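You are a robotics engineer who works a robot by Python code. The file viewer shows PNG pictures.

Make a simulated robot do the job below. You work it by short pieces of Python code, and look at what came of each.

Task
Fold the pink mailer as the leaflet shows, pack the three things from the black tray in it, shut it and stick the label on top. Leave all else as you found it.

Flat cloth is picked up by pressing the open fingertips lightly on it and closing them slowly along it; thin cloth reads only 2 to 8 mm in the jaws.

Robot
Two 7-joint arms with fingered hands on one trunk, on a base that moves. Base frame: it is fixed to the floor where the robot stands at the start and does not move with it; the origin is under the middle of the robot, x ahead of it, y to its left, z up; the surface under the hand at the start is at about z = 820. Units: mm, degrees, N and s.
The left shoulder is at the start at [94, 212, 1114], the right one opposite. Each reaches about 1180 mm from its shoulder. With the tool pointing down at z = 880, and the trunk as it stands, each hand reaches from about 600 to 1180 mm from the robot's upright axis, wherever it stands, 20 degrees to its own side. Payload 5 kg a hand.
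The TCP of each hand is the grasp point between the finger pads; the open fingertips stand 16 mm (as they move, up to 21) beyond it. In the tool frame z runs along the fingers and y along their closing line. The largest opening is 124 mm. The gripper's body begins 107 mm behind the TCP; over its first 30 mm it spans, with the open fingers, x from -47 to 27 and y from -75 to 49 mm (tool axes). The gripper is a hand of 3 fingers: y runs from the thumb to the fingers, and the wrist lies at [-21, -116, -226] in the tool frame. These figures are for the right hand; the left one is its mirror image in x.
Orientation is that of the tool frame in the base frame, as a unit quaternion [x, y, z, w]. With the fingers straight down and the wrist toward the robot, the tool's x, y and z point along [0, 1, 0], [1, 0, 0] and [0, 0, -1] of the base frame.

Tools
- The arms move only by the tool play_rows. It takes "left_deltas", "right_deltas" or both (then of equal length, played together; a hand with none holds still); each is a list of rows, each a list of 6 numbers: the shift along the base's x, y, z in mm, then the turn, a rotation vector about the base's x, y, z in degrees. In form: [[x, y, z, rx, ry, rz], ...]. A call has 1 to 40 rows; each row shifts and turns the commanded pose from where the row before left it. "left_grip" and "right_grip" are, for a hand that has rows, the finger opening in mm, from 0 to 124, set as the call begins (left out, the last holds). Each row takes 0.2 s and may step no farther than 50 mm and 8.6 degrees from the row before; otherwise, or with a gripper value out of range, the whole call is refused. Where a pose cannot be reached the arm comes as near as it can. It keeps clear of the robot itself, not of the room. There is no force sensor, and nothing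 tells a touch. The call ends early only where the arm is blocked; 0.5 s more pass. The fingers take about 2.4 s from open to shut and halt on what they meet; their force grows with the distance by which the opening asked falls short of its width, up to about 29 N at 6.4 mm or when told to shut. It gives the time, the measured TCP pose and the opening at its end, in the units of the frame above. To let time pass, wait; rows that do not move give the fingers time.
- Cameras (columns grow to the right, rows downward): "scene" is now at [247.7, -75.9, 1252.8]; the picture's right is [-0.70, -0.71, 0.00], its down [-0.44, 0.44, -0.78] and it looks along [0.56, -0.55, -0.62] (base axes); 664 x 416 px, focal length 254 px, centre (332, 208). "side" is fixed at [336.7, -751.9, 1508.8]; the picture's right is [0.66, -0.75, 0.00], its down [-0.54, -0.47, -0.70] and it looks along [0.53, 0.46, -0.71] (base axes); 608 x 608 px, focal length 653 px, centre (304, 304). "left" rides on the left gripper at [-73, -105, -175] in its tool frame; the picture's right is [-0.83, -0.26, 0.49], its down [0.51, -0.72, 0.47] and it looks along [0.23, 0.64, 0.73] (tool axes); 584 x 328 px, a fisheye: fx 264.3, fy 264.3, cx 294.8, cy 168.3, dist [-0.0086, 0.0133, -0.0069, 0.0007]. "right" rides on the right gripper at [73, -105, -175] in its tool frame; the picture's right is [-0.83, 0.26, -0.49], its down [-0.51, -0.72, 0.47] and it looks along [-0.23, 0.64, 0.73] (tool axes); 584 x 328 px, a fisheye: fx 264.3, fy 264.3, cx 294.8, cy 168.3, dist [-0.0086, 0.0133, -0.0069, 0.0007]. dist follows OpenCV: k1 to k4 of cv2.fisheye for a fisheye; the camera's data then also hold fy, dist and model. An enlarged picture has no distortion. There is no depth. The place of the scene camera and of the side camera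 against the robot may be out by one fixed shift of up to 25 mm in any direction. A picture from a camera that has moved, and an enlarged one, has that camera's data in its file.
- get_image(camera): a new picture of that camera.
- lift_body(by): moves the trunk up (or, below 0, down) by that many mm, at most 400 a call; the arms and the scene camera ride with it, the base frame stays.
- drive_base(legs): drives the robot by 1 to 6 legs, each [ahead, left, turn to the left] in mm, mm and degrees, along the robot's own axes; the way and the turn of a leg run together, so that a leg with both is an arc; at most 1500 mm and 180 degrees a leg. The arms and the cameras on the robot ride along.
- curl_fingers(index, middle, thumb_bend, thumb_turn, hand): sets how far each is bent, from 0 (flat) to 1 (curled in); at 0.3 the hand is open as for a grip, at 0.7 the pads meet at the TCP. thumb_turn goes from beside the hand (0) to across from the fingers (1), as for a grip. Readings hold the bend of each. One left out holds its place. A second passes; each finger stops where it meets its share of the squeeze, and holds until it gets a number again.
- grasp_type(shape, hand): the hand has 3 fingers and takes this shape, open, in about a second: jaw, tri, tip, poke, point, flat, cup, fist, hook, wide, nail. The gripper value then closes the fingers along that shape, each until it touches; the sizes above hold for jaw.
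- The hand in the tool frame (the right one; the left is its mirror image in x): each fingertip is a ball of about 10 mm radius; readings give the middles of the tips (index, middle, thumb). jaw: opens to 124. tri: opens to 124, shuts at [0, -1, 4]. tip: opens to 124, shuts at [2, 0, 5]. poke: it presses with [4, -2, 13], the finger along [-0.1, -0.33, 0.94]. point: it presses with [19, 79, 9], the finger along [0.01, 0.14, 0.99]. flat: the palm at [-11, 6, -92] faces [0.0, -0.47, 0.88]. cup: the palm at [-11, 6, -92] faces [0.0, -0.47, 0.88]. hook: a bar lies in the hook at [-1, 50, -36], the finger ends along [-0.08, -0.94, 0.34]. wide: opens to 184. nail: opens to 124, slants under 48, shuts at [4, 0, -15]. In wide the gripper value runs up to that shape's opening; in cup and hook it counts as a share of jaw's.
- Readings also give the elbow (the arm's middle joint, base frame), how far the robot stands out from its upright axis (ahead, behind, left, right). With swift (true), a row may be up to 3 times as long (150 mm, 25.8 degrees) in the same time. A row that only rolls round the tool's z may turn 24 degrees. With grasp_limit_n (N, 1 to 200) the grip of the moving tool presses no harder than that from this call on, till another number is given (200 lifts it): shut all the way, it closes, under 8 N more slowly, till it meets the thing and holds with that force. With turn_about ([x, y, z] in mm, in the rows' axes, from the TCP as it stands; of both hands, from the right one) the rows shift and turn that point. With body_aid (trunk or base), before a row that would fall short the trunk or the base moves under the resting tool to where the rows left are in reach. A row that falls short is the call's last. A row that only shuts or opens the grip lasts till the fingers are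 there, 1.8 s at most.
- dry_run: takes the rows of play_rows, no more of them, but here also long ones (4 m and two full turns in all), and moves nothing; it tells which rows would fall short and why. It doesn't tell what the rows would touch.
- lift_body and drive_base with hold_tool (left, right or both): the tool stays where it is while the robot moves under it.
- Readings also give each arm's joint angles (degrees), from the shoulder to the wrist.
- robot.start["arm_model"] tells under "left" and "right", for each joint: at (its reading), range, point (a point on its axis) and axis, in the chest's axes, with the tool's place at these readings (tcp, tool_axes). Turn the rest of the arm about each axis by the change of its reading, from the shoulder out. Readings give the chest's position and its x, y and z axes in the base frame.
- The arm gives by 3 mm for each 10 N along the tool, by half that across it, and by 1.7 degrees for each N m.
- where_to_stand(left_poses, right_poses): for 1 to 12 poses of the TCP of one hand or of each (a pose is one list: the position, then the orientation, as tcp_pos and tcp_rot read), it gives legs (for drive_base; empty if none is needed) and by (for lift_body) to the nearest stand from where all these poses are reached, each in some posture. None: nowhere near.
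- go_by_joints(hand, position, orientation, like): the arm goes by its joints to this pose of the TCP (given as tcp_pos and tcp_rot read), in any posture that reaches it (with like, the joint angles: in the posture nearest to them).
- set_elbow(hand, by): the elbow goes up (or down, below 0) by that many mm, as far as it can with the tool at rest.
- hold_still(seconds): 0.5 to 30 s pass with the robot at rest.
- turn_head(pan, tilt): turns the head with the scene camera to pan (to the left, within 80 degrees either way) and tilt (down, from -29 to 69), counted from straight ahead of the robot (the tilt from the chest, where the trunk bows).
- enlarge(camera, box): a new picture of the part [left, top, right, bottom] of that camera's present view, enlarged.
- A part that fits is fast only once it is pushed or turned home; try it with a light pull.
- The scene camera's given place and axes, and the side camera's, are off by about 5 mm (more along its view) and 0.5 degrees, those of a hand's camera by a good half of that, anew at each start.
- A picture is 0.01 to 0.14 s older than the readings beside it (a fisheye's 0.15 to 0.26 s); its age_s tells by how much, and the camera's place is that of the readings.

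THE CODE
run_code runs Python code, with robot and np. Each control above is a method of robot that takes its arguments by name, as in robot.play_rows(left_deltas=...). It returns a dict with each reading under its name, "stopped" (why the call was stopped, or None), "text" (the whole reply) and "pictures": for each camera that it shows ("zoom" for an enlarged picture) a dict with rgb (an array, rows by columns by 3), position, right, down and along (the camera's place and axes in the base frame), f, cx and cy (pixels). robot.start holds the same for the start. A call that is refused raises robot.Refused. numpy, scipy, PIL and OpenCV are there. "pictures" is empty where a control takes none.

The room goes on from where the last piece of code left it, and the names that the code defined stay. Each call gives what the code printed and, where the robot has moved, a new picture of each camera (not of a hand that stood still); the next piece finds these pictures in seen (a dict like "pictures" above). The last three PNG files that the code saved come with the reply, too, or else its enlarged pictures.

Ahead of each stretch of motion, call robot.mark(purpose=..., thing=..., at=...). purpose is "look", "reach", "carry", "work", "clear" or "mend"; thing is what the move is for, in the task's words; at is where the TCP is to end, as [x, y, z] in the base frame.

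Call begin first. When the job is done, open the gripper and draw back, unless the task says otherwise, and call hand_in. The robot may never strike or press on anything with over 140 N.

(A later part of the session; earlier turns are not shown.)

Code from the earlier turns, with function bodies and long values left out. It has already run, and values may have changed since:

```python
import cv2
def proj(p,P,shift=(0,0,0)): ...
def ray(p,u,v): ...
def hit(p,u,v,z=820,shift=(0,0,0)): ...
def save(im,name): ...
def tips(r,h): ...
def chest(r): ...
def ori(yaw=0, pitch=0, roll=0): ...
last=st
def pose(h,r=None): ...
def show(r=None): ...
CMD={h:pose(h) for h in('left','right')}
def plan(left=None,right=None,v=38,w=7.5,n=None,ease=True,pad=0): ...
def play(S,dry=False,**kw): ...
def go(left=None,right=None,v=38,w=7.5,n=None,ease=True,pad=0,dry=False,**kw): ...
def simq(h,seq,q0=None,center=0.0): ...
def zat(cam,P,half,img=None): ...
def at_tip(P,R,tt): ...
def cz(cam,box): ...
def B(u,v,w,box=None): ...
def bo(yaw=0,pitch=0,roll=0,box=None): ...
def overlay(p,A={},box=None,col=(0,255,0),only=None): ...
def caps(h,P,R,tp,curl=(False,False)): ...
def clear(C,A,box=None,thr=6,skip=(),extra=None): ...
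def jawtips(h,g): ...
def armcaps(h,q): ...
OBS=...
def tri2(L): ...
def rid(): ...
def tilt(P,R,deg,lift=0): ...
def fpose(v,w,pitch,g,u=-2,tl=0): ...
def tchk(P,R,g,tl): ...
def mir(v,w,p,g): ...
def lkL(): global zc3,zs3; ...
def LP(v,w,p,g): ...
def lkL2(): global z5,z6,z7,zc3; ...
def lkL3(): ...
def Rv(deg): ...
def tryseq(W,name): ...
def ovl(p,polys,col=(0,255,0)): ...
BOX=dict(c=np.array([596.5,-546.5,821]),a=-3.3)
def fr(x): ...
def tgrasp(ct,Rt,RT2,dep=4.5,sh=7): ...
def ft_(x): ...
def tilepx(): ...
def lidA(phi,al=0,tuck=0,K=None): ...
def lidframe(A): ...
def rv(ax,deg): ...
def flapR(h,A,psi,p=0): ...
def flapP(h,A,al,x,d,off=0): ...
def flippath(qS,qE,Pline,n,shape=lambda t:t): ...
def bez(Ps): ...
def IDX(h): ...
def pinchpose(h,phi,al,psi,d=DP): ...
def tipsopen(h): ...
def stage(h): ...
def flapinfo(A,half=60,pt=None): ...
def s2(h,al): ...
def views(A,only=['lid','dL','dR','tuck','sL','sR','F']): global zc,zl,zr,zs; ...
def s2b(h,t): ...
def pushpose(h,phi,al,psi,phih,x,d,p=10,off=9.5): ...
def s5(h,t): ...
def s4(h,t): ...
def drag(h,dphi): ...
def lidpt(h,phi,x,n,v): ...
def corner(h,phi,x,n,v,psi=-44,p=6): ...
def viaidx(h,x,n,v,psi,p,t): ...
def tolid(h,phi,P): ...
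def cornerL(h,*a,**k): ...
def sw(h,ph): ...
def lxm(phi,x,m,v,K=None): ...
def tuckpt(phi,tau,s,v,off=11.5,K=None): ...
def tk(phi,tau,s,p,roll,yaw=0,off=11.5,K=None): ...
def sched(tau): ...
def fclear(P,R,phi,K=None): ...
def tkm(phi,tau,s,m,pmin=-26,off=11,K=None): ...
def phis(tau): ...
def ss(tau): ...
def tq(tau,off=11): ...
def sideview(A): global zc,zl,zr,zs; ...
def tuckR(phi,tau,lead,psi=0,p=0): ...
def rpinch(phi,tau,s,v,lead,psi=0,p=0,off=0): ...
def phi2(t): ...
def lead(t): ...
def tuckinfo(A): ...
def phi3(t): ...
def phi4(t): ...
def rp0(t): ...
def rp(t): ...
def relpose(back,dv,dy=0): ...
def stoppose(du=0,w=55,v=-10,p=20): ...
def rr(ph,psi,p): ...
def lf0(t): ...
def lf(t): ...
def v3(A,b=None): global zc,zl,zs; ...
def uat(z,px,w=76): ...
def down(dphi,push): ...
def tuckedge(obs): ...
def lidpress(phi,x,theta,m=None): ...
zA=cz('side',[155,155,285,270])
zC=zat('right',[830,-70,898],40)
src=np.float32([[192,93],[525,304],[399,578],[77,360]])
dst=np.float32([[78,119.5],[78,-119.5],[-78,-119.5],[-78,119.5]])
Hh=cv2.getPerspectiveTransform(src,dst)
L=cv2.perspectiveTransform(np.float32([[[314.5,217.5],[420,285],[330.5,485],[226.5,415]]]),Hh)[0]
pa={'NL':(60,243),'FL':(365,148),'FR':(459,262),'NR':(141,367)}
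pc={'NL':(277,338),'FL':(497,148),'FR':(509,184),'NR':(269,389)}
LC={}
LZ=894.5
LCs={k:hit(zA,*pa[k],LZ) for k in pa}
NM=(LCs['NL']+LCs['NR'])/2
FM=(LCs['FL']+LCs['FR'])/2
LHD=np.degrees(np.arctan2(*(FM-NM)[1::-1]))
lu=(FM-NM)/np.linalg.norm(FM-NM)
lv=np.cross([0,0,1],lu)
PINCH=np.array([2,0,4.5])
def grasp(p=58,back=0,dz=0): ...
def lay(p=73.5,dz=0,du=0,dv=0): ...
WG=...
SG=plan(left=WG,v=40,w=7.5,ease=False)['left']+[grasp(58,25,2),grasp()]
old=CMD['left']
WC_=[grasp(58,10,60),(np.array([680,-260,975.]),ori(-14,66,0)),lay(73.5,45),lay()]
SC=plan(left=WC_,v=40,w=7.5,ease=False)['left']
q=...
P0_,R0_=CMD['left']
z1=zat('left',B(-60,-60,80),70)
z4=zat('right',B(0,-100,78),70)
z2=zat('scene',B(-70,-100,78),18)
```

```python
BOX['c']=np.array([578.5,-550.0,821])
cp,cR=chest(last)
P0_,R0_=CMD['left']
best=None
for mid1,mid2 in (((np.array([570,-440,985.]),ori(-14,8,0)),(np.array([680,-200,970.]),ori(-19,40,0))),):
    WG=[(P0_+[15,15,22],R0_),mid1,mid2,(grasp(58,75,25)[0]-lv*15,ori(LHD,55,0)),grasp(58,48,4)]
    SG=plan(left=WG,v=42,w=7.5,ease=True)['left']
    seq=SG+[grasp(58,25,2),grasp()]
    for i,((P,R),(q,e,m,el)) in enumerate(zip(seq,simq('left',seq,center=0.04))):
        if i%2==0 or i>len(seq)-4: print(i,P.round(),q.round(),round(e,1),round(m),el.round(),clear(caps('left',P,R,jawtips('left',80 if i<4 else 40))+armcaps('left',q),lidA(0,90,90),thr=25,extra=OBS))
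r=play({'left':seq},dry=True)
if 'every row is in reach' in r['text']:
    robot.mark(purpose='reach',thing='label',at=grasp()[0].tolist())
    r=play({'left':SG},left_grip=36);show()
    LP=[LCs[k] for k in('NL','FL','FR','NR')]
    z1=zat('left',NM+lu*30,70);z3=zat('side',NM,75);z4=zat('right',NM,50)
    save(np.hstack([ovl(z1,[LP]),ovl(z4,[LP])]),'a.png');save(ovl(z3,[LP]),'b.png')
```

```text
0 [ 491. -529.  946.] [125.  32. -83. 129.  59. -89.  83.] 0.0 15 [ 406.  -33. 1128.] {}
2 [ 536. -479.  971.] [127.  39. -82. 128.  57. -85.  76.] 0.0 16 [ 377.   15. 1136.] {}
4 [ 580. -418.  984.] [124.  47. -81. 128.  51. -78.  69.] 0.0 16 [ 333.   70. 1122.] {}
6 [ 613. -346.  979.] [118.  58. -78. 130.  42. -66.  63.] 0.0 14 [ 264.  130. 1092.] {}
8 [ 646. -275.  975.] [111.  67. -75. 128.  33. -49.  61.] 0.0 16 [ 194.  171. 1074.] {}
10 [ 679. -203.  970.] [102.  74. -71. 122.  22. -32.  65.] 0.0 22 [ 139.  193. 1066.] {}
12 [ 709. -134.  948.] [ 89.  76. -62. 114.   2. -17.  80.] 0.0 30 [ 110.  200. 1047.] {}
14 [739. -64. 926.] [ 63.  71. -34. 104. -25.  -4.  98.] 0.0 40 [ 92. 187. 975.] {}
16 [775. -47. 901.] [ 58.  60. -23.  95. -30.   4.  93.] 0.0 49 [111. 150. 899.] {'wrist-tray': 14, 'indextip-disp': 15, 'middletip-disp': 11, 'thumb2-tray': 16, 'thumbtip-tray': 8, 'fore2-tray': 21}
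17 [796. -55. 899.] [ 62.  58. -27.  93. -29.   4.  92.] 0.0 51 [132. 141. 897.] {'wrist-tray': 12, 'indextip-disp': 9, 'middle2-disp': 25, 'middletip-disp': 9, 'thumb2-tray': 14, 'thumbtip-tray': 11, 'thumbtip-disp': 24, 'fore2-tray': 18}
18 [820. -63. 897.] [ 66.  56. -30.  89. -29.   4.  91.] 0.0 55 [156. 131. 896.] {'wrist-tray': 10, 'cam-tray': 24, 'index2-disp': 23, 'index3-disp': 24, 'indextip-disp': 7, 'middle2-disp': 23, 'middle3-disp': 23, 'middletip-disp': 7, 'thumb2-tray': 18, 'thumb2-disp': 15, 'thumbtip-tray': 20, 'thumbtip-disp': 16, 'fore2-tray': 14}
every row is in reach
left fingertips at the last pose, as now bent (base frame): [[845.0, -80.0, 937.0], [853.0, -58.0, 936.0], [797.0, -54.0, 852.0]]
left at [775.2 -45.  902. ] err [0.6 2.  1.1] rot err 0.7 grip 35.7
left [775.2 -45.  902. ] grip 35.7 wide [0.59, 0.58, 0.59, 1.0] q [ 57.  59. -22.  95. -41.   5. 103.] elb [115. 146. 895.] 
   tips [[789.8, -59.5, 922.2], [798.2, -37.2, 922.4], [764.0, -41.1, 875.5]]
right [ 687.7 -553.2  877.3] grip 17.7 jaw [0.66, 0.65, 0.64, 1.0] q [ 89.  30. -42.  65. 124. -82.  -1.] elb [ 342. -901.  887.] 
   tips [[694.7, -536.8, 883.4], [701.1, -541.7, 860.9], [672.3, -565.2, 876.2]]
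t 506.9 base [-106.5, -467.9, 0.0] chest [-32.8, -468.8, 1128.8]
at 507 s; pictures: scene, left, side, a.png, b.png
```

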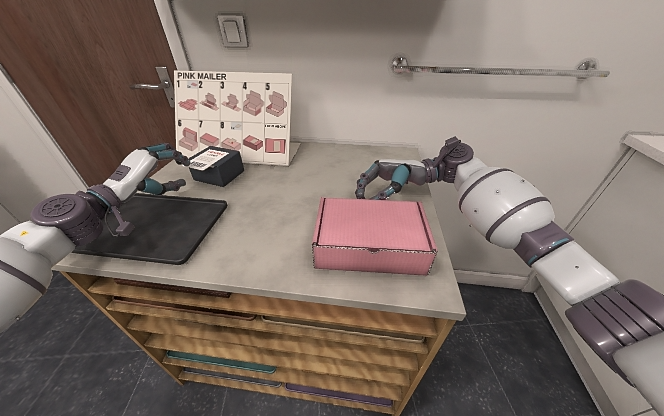

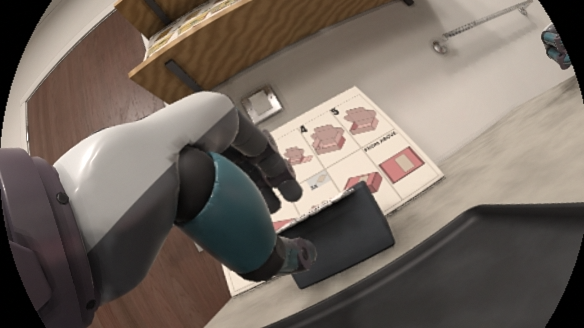

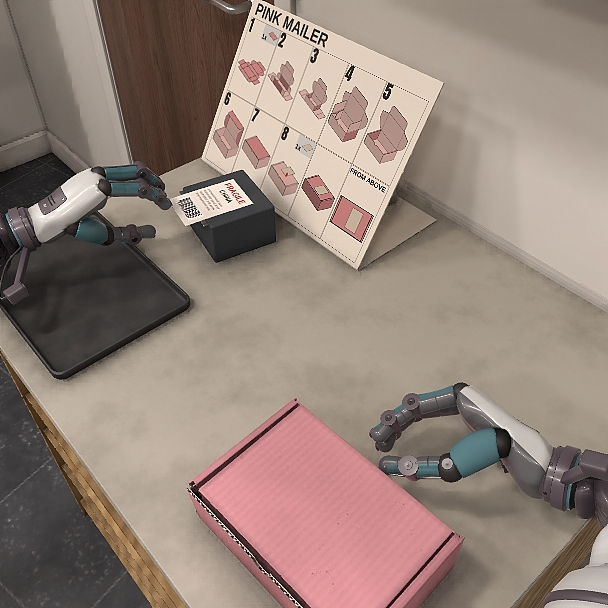

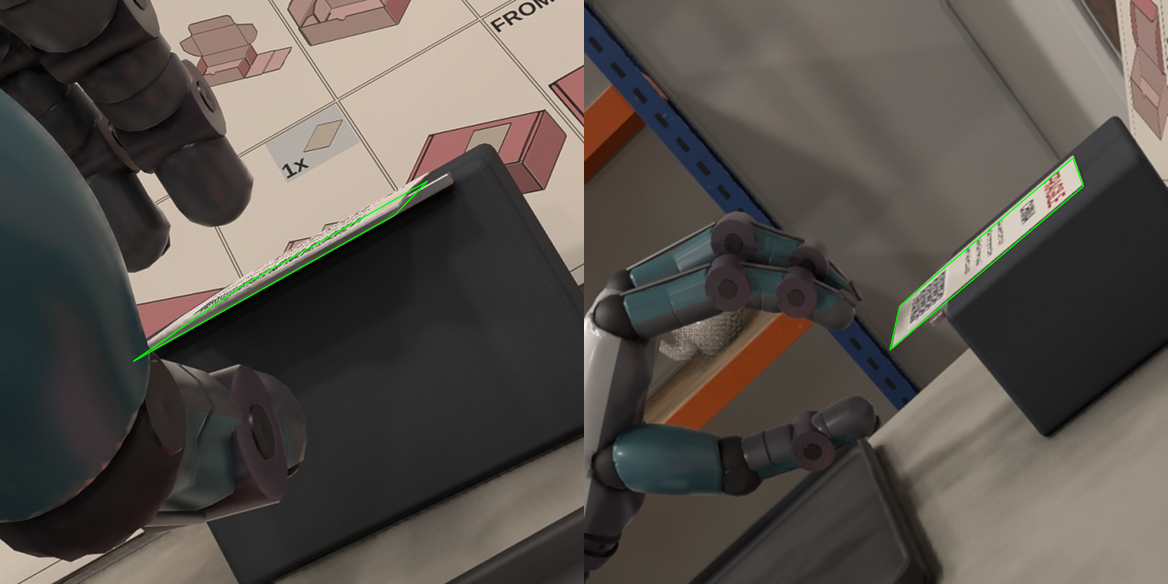

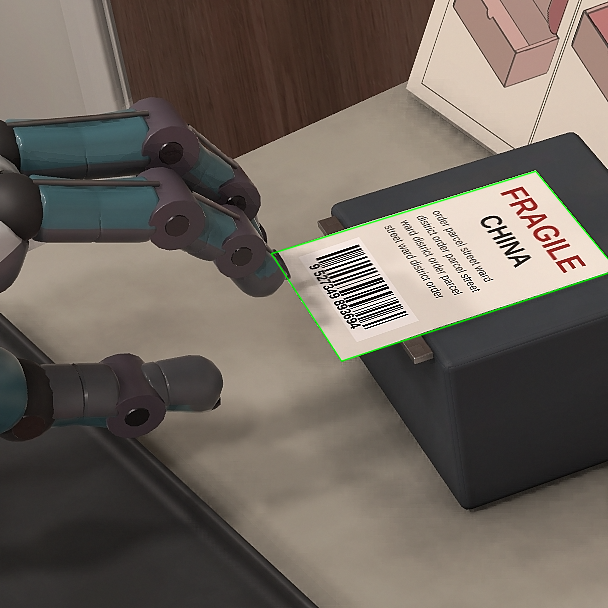

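```python
tp=np.array(tips(last,'left'))
def circ(z,pts,r=10):
    im=z['rgb'].copy()
    for t in pts:
        uv=proj(z,t);uv2=proj(z,t+r*np.array(z['right']));cv2.circle(im,tuple(np.round(uv*16).astype(int).ravel()),int(np.linalg.norm(uv2-uv)*16),(0,255,0),1,cv2.LINE_AA,4)
    return im
z2=zat('scene',NM,35)
save(np.hstack([circ(z3,tp)[:584,:584],circ(z4,tp)]),'a.png');im=circ(z2,tp);z2b=dict(z2);z2b['rgb']=im;save(ovl(z2b,[LP]),'b.png')
print([( (t-NM)@lu).round(1) for t in tp],[((t-NM)@lv).round(1) for t in tp])
for px in((395,215),(150,345)):
    d=ray(z1,*px);P=z1['position'];t=((NM-P)@lu)/(d@lu);X=P+t*d;print(((X-NM)@lv).round(1),X[2].round(1))
```

```text
[np.float64(-17.3), np.float64(-16.9), np.float64(-47.8)] [np.float64(-8.7), np.float64(15.2), np.float64(-0.0)]
-38.5 894.3
32.1 895.9
at 507 s; pictures: a.png, b.png
```

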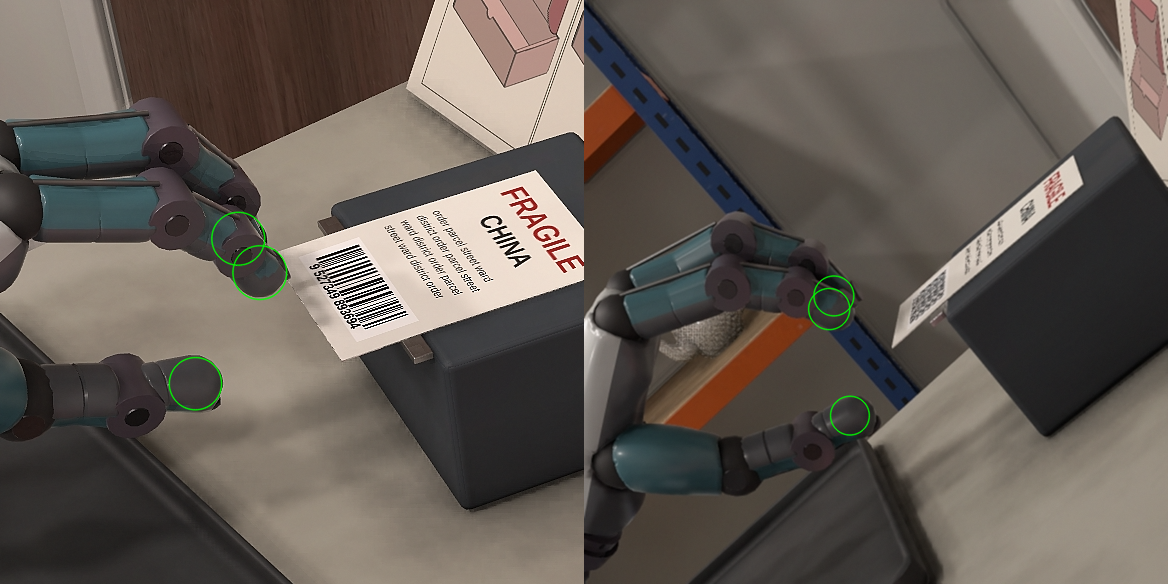

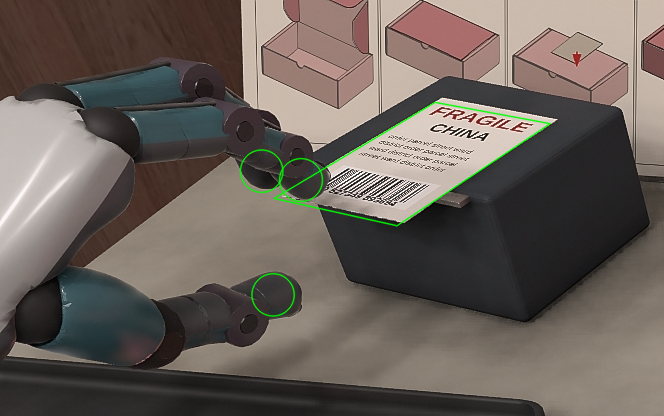

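```python
show()
```

```text
left [775.2 -45.  902. ] grip 35.7 wide [0.59, 0.58, 0.59, 1.0] q [ 57.  59. -22.  95. -41.   5. 103.] elb [115. 146. 895.] 
   tips [[789.8, -59.5, 922.2], [798.2, -37.2, 922.4], [764.0, -41.1, 875.5]]
right [ 687.7 -553.2  877.3] grip 17.7 jaw [0.66, 0.65, 0.64, 1.0] q [ 89.  30. -42.  65. 124. -82.  -1.] elb [ 342. -901.  887.] 
   tips [[694.7, -536.8, 883.4], [701.1, -541.7, 860.9], [672.3, -565.2, 876.2]]
t 506.9 base [-106.5, -467.9, 0.0] chest [-32.8, -468.8, 1128.8]
at 507 s; pictures: none, as the robot has not moved
```

```python
ims=[robot.get_image(camera=c)['pictures'][c]['rgb'] for c in ['scene','side','left','right']]
save(ims[0],'a.png');save(ims[1],'b.png');save(np.vstack([ims[2],ims[3]]),'c.png')
print(NM,FM,LHD,lu,lv,LCs,PINCH)
```

```text
[809.  -57.2 894.5] [916.6 -95.7 894.5] -19.692032275809854 [ 0.9 -0.3  0. ] [ 0.3  0.9 -0. ] {'NL': array([822.6, -21.2, 894.5]), 'FL': array([929.8, -59.7, 894.5]), 'FR': array([ 903.5, -131.7,  894.5]), 'NR': array([795.4, -93.1, 894.5])} [2.  0.  4.5]
at 507 s; pictures: a.png, b.png, c.png
```

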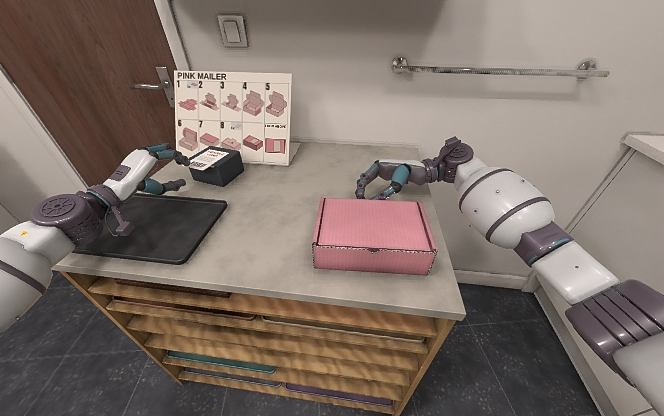

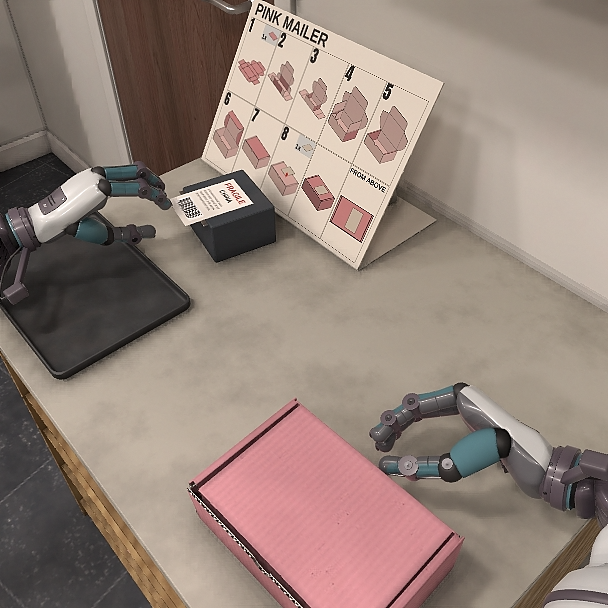

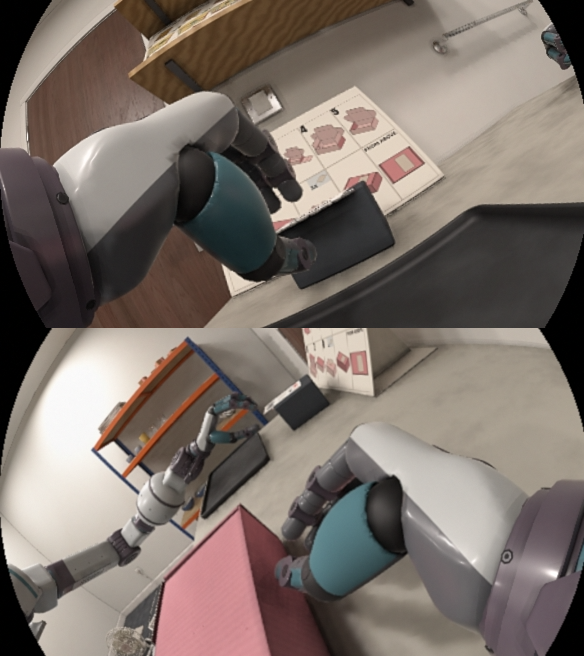

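```python
p=cz('side',[250,110,390,250]);save(p['rgb'],'a.png')
p=cz('side',[130,140,290,280]);save(p['rgb'],'b.png')
p=cz('scene',[150,110,300,200]);save(p['rgb'],'c.png')
```

```text
at 507 s; pictures: a.png, b.png, c.png
```

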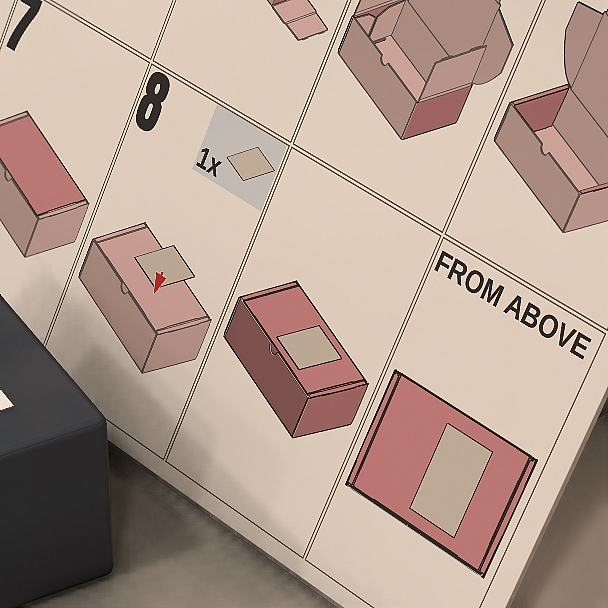

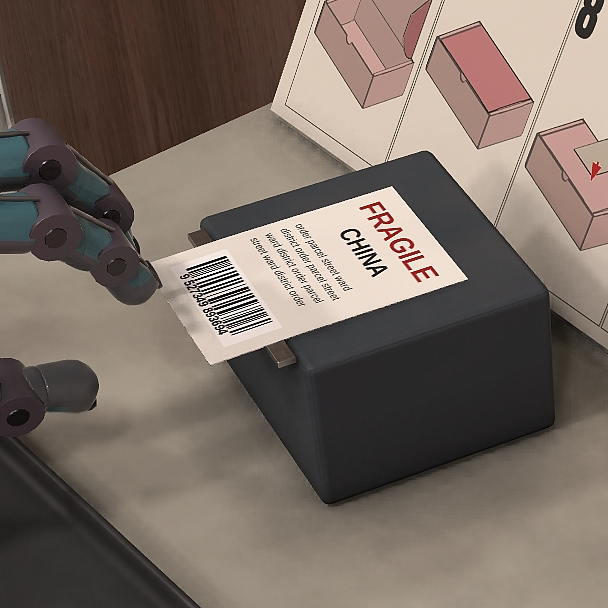

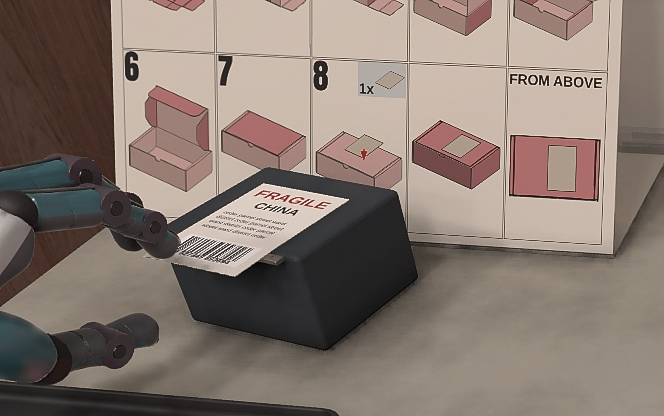

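```python
P0,R0_=pose('left')
T=tips(last,'left')
T=np.array(T)
tt=(T-P0)@R0_
print(tt.round(1))
for g in [grasp(58,25,2),grasp()]:
    P,R=g;W=tt@R.T+P
    print(P.round(1),[(round((w-NM)@lu,1),round((w-NM)@lv,1),round(w[2]-NM[2],1)) for w in W])
go(left=[grasp(58,25,2),grasp()],v=14,dry=True)
```

```text
[[ -8.5  27.1   5. ]
 [ 15.4  27.3   5.1]
 [ -0.3 -28.7   4.1]]
[796.2 -54.7 898.9] [(np.float64(5.8), np.float64(-10.5), np.float64(24.7)), (np.float64(6.0), np.float64(13.4), np.float64(24.8)), (np.float64(-24.5), np.float64(-2.3), np.float64(-22.1))]
[819.8 -63.1 896.9] [(np.float64(30.8), np.float64(-10.5), np.float64(22.7)), (np.float64(31.0), np.float64(13.4), np.float64(22.8)), (np.float64(0.5), np.float64(-2.3), np.float64(-24.1))]
every row is in reach
left fingertips at the last pose, as now bent (base frame): [[834.0, -76.0, 917.0], [842.0, -54.0, 918.0], [808.0, -58.0, 870.0]]
at 507 s; pictures: scene, side
```

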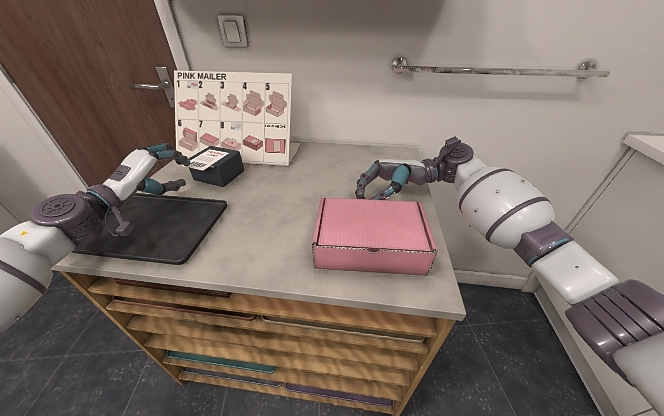

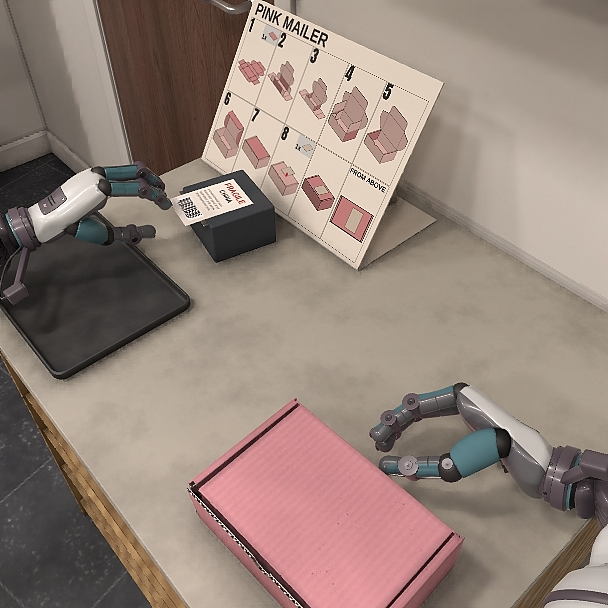

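```python
robot.mark(purpose='reach',thing='label',at=grasp()[0].round().tolist())
go(left=[grasp(58,25,2),grasp(58,0,-0.5)],v=14)
show()
p=cz('side',[130,140,290,280]);save(p['rgb'],'a.png')
p=cz('scene',[150,120,270,200]);save(p['rgb'],'b.png')
p=zat('left',NM,70);save(p['rgb'],'c.png')
```

```text
left at [820.  -60.8 894.8] err [ 0.2  2.3 -1.6] rot err 0.6 grip 35.7
left [820.  -60.8 894.8] grip 35.7 wide [0.59, 0.58, 0.59, 1.0] q [ 66.  56. -29.  89. -41.   5. 102.] elb [159. 128. 891.] 
   tips [[834.6, -75.3, 915.0], [843.0, -52.9, 915.2], [808.8, -56.9, 868.4]]
right [ 687.9 -553.2  877.1] grip 17.7 jaw [0.66, 0.65, 0.64, 1.0] q [ 89.  30. -42.  65. 124. -82.  -1.] elb [ 342. -901.  887.] 
   tips [[694.9, -536.8, 883.2], [701.3, -541.7, 860.7], [672.5, -565.2, 876.0]]
t 508.5 base [-106.5, -467.9, 0.0] chest [-32.6, -468.7, 1128.7]
at 508 s; pictures: scene, left, side, a.png, b.png, c.png
```

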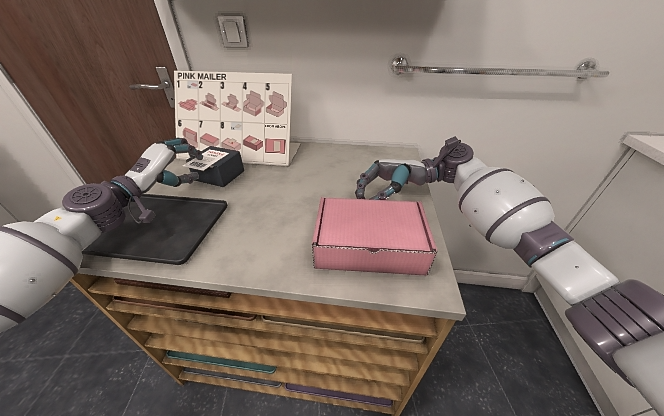

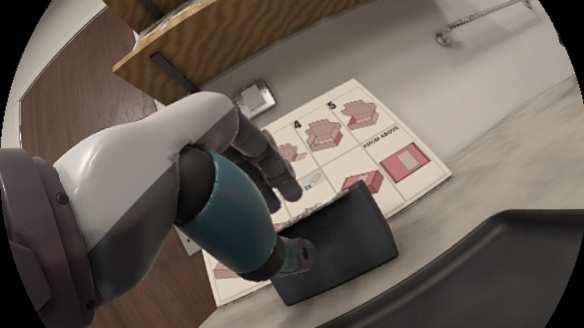

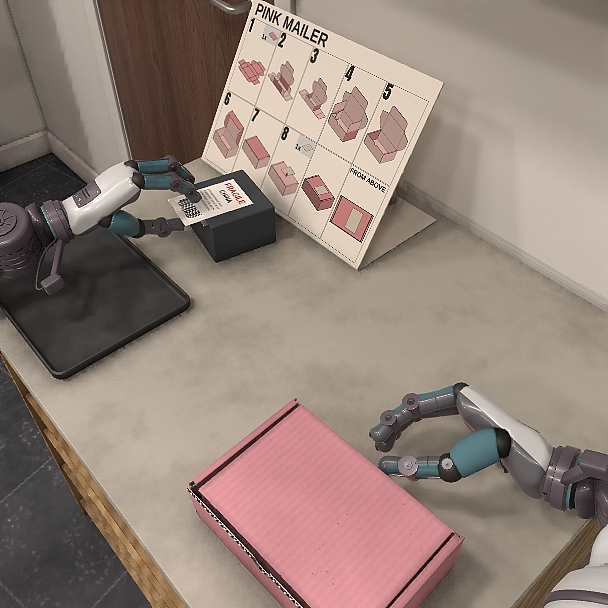

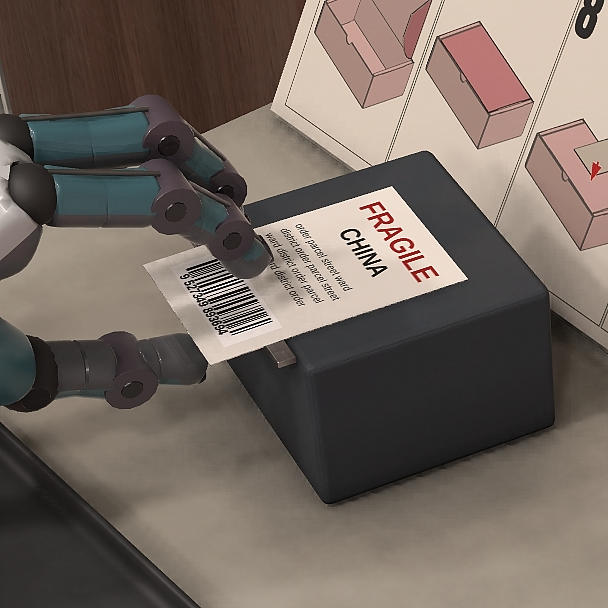

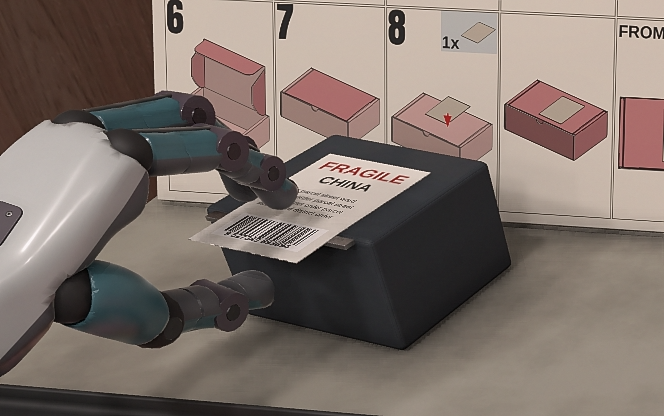

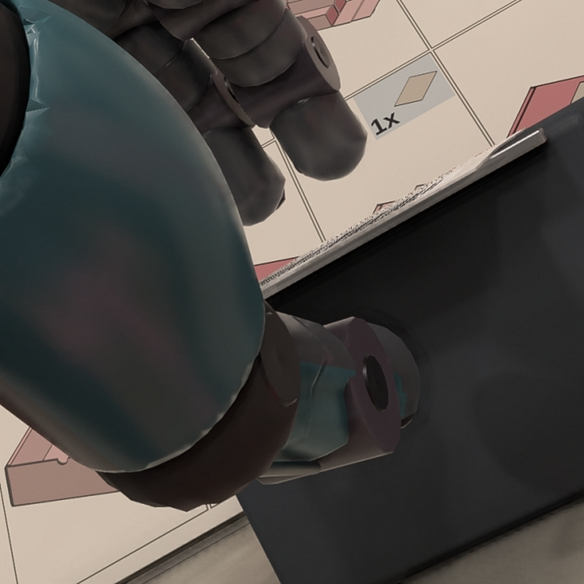

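```python
robot.mark(purpose='reach',thing='label',at=grasp()[0].round().tolist())
g=grasp(58,0,0.8)
play({'left':[g]*8},left_grip=0,grasp_limit_n=9)
show()
p=cz('side',[130,140,290,280]);save(p['rgb'],'a.png')
p=cz('scene',[150,120,270,200]);save(p['rgb'],'b.png')
p=zat('left',NM,70);save(p['rgb'],'c.png')
```

```text
left at [819.9 -62.7 900.4] err [0.1 0.4 2.7] rot err 0.5 grip 2.8
left [819.9 -62.7 900.4] grip 2.8 wide [0.7, 0.69, 0.71, 1.0] q [ 66.  56. -29.  89. -41.   5. 102.] elb [156. 130. 892.] 
   tips [[825.7, -74.5, 906.0], [835.3, -51.1, 906.9], [817.5, -62.4, 891.1]]
right [ 687.8 -552.4  876.9] grip 17.7 jaw [0.66, 0.65, 0.64, 1.0] q [ 89.  30. -42.  65. 124. -82.  -1.] elb [ 342. -901.  887.] 
   tips [[694.8, -536.0, 883.0], [701.2, -540.9, 860.5], [672.4, -564.4, 875.8]]
t 510.5 base [-106.4, -468.0, 0.0] chest [-32.9, -469.0, 1128.8]
at 511 s; pictures: scene, left, side, a.png, b.png, c.png
```

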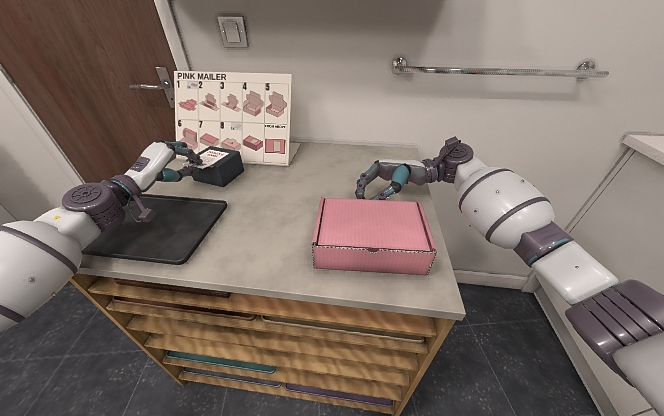

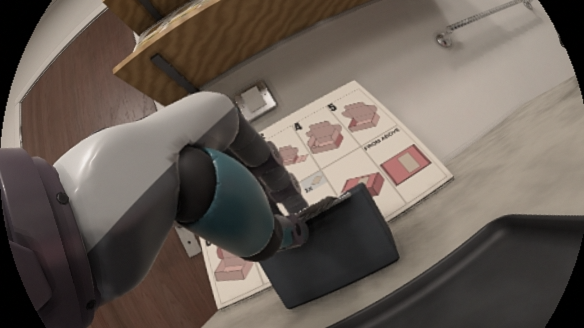

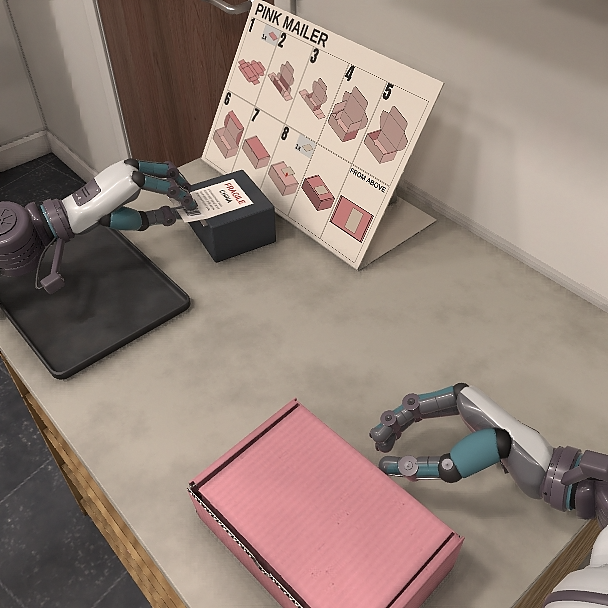

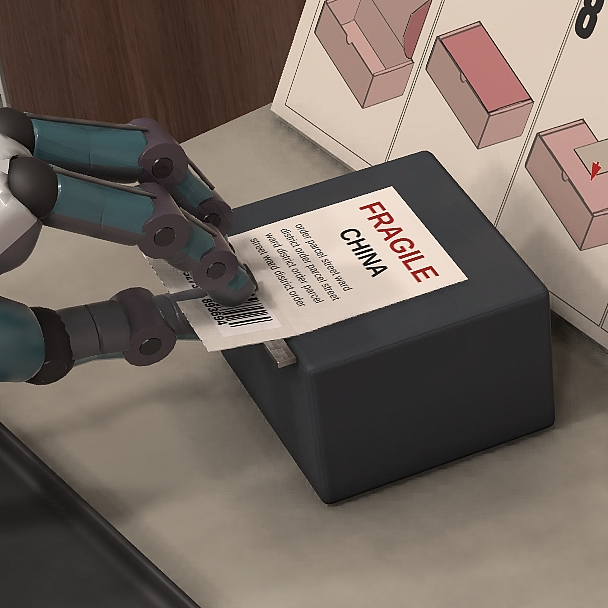

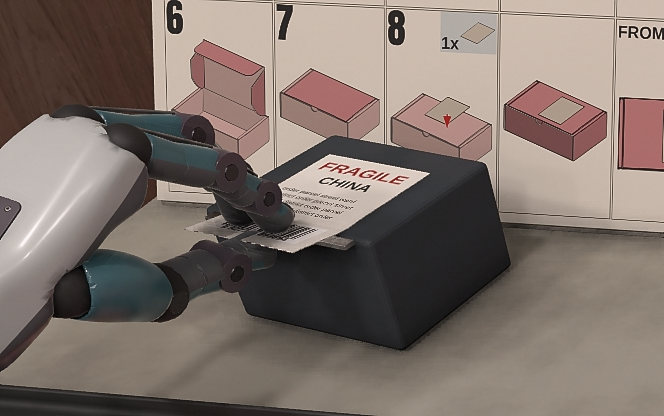

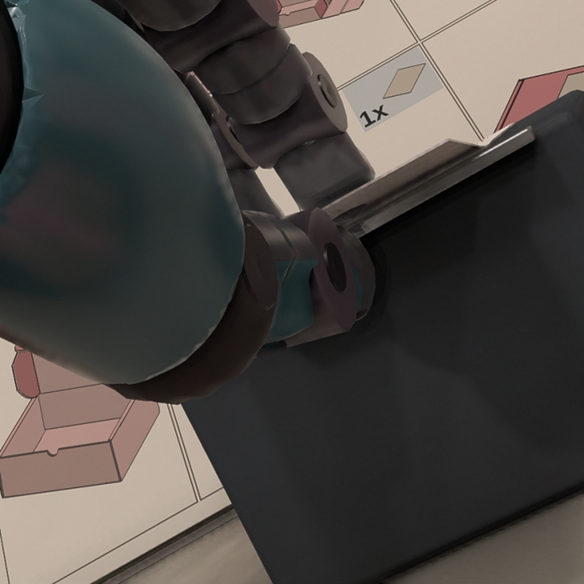

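```python
robot.mark(purpose='work',thing='label',at=grasp(58,-3,24)[0].round().tolist())
go(left=[grasp(58,-1,12),grasp(58,-3,24)],v=7)
show()
p=cz('side',[130,130,290,280]);save(p['rgb'],'a.png')
p=cz('scene',[150,120,270,200]);save(p['rgb'],'b.png')
p=zat('left',NM+[20,0,10],70);save(p['rgb'],'c.png')
```

```text
left at [822.  -63.7 921. ] err [-0.6  0.5  0.1] rot err 0.5 grip 1.9
left [822.  -63.7 921. ] grip 1.9 wide [0.71, 0.7, 0.71, 1.0] q [ 70.  59. -34.  90. -40.   3. 104.] elb [158. 140. 919.] 
   tips [[826.6, -75.8, 926.7], [834.3, -50.9, 924.7], [819.5, -62.7, 912.6]]
right [ 688.  -551.9  876.8] grip 17.7 jaw [0.66, 0.65, 0.64, 1.0] q [ 89.  30. -42.  65. 124. -82.  -1.] elb [ 342. -901.  887.] 
   tips [[695.0, -535.5, 882.9], [701.4, -540.4, 860.4], [672.6, -563.9, 875.7]]
t 512.2 base [-106.5, -467.9, 0.0] chest [-32.7, -468.6, 1128.7]
at 512 s; pictures: scene, left, side, a.png, b.png, c.png
```

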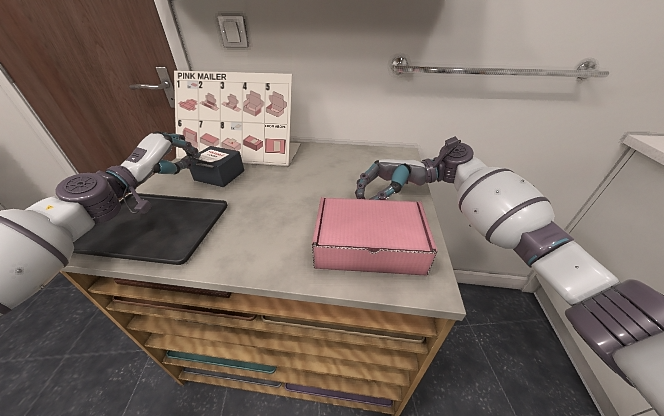

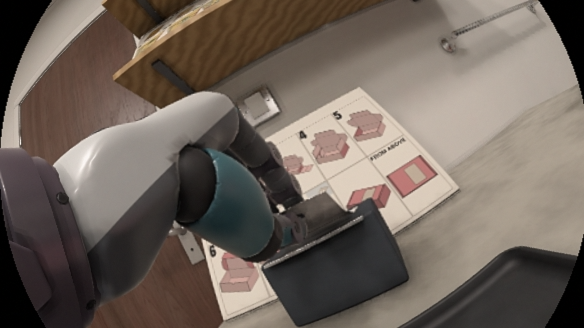

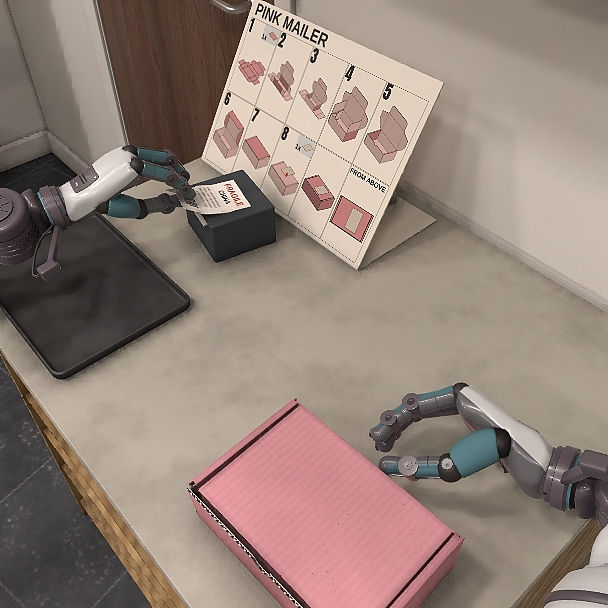

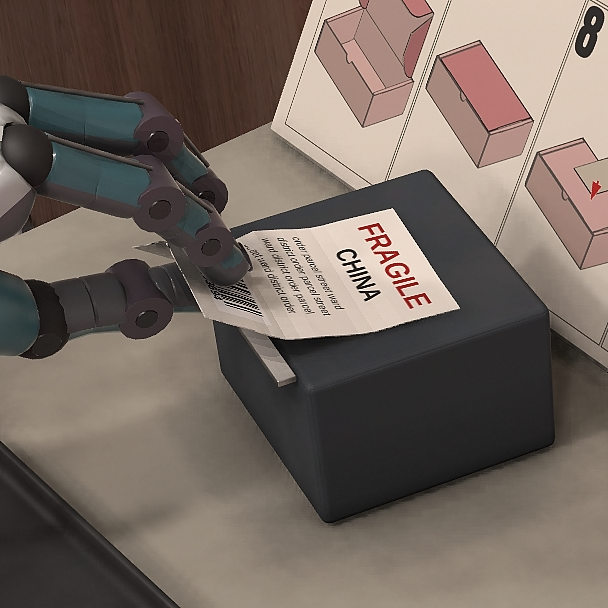

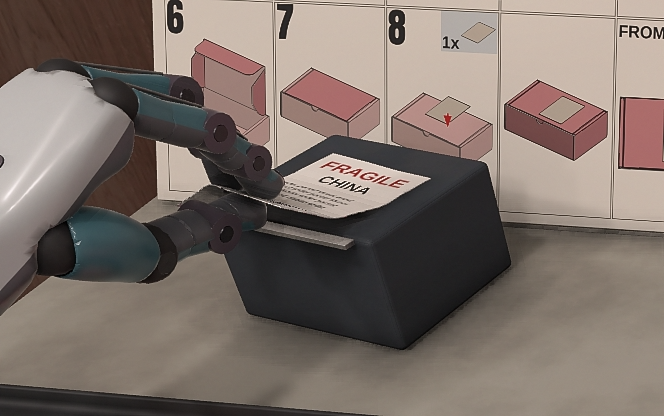

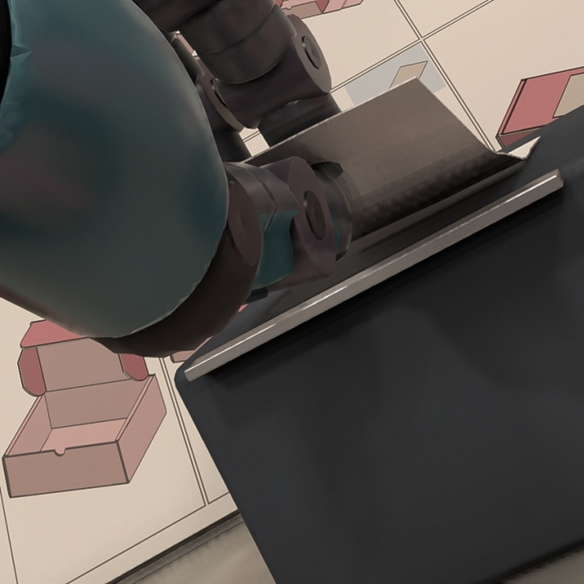

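```python
tgt=grasp(64,20,85)
robot.mark(purpose='carry',thing='label',at=tgt[0].round().tolist())
go(left=[grasp(59,-3,50),tgt],v=14)
show()
p=cz('side',[110,90,290,270]);save(p['rgb'],'a.png');ps=p
p=cz('scene',[140,100,270,200]);save(p['rgb'],'b.png');pc=p
p=zat('left',pose('left')[0]+lu*30+[0,0,-15],80);save(p['rgb'],'c.png');pl=p
```

```text
left at [802.1 -54.1 981.3] err [ 1.4  2.2 -0.2] rot err 0.7 grip 3.0
left [802.1 -54.1 981.3] grip 3.0 wide [0.71, 0.7, 0.69, 1.0] q [ 65.  59. -24.  94. -38.   4. 102.] elb [140. 143. 912.] 
   tips [[805.3, -65.0, 986.3], [814.0, -41.1, 985.7], [800.3, -53.4, 972.6]]
right [ 688.  -552.1  876.7] grip 17.7 jaw [0.66, 0.65, 0.64, 1.0] q [ 89.  30. -42.  65. 124. -82.  -1.] elb [ 342. -901.  887.] 
   tips [[695.0, -535.7, 882.8], [701.4, -540.6, 860.3], [672.6, -564.1, 875.6]]
t 514.1 base [-106.5, -467.9, 0.0] chest [-32.6, -468.7, 1128.7]
at 514 s; pictures: scene, left, side, a.png, b.png, c.png
```

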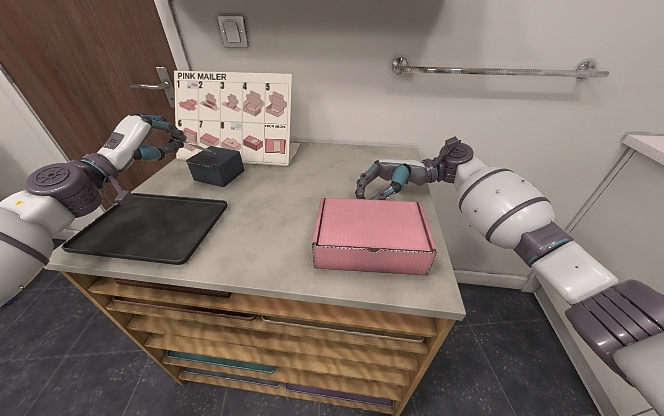

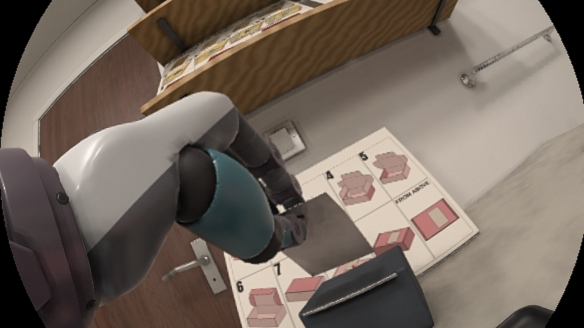

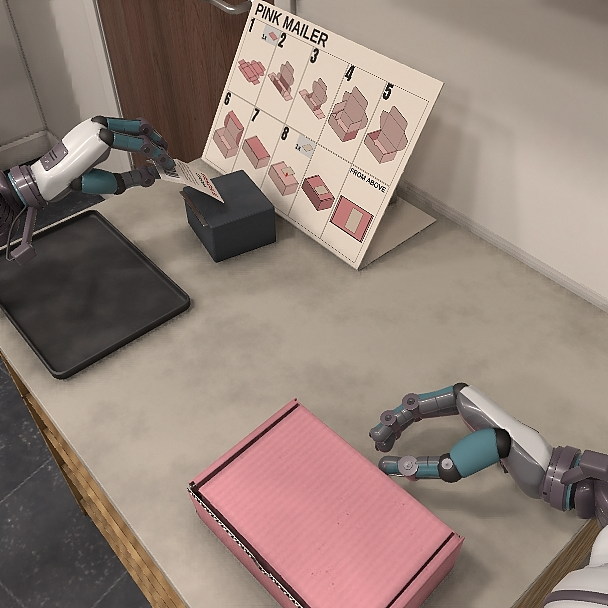

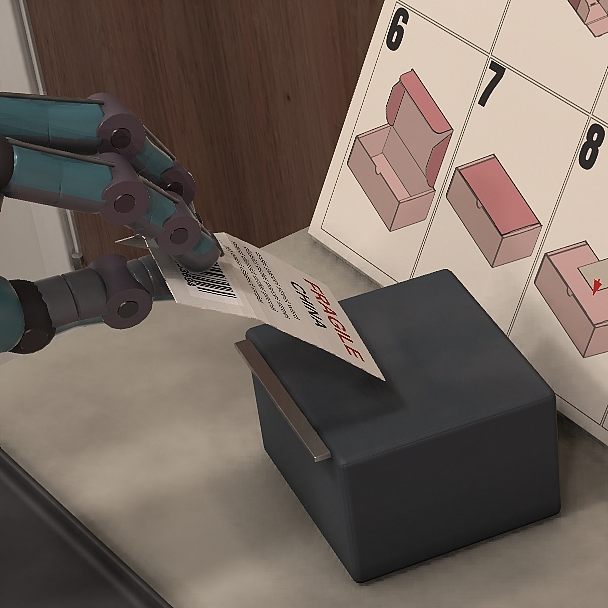

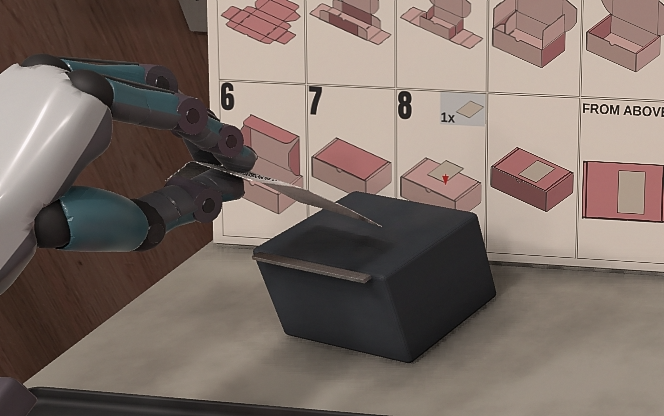

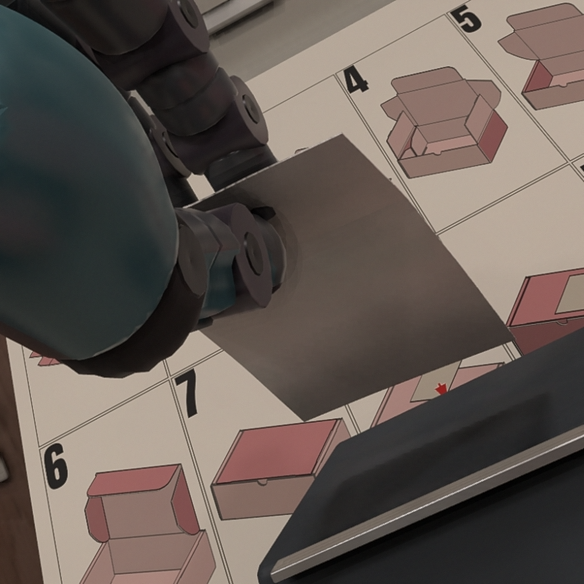

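```python
def triN(obs):
    A=np.zeros((3,3));b=np.zeros(3);rs=[]
    for p,(u,v) in obs:
        d=ray(p,u,v);d=np.array(d[-1] if isinstance(d,tuple) else d);d=d/np.linalg.norm(d);M=np.eye(3)-np.outer(d,d);A+=M;b+=M@p['position'];rs.append((M,p['position']))
    X=np.linalg.solve(A,b);return X,[round(float(np.linalg.norm(M@(X-o))),1) for M,o in rs]
P,R=pose('left')
C={'NR':[(ps,(176,302)),(pl,(342,134)),(pc,(191,161))],'FR':[(ps,(385,380)),(pl,(512,342)),(pc,(382,227))],'FL':[(ps,(325,290)),(pl,(303,421))],'NL':[(ps,(116,241)),(pc,(166,181))]}
LT={}
for k,o in C.items():
    X,e=triN(o);LT[k]=(X-P)@R;print(k,X.round(1),e,'tool',LT[k].round(1),'l',((X-P)@lu).round(1),((X-P)@lv).round(1),(X-P)[2].round(1))
print(np.linalg.norm(LT['NR']-LT['FR']),np.linalg.norm(LT['FL']-LT['FR']),np.linalg.norm(LT['NL']-LT['FL']),np.linalg.norm(LT['NR']-LT['NL']))
p=cz('side',[140,145,230,215]);save(p['rgb'],'a.png');ps2=p
```

```text
NR [770.  -78.7 991.1] [10.2, 10.6, 19.9] tool [-34.1  -0.9 -23.8] l -21.9 -34.0 9.8
FR [ 859.3 -116.7  912.9] [2.0, 1.0, 2.4] tool [-39.4 -27.4  97.8] l 74.9 -39.7 -68.4
FL [885.1 -47.  918.2] [0.1, 0.1] tool [ 35.  -22.7  95.9] l 75.8 34.6 -63.1
NL [793.4 -23.4 979.3] [0.9, 0.9] tool [ 25.8 -10.2 -15.8] l -18.6 26.0 -2.0
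124.57613850030452 74.48622282357209 112.77647626790457 61.21296520439985
at 514 s; pictures: a.png
```

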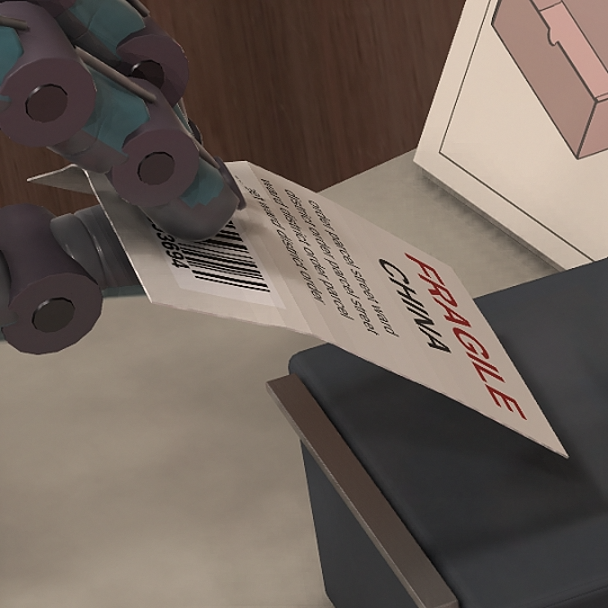

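```python
X,e=triN([(ps,(176,302)),(pl,(342,134))]);LT['NR']=(X-P)@R;print(X,e,LT['NR'].round(1))
p1=cz('scene',[300,180,450,290]);p2=cz('side',[180,370,480,608])
save(overlay(p1,lidA(0,90,90)),'a.png');save(overlay(p2,lidA(0,90,90)),'b.png')
```

```text
[775.2 -86.5 985. ] [1.1, 1.1] [-39.6  -3.  -14.4]
at 514 s; pictures: a.png, b.png
```

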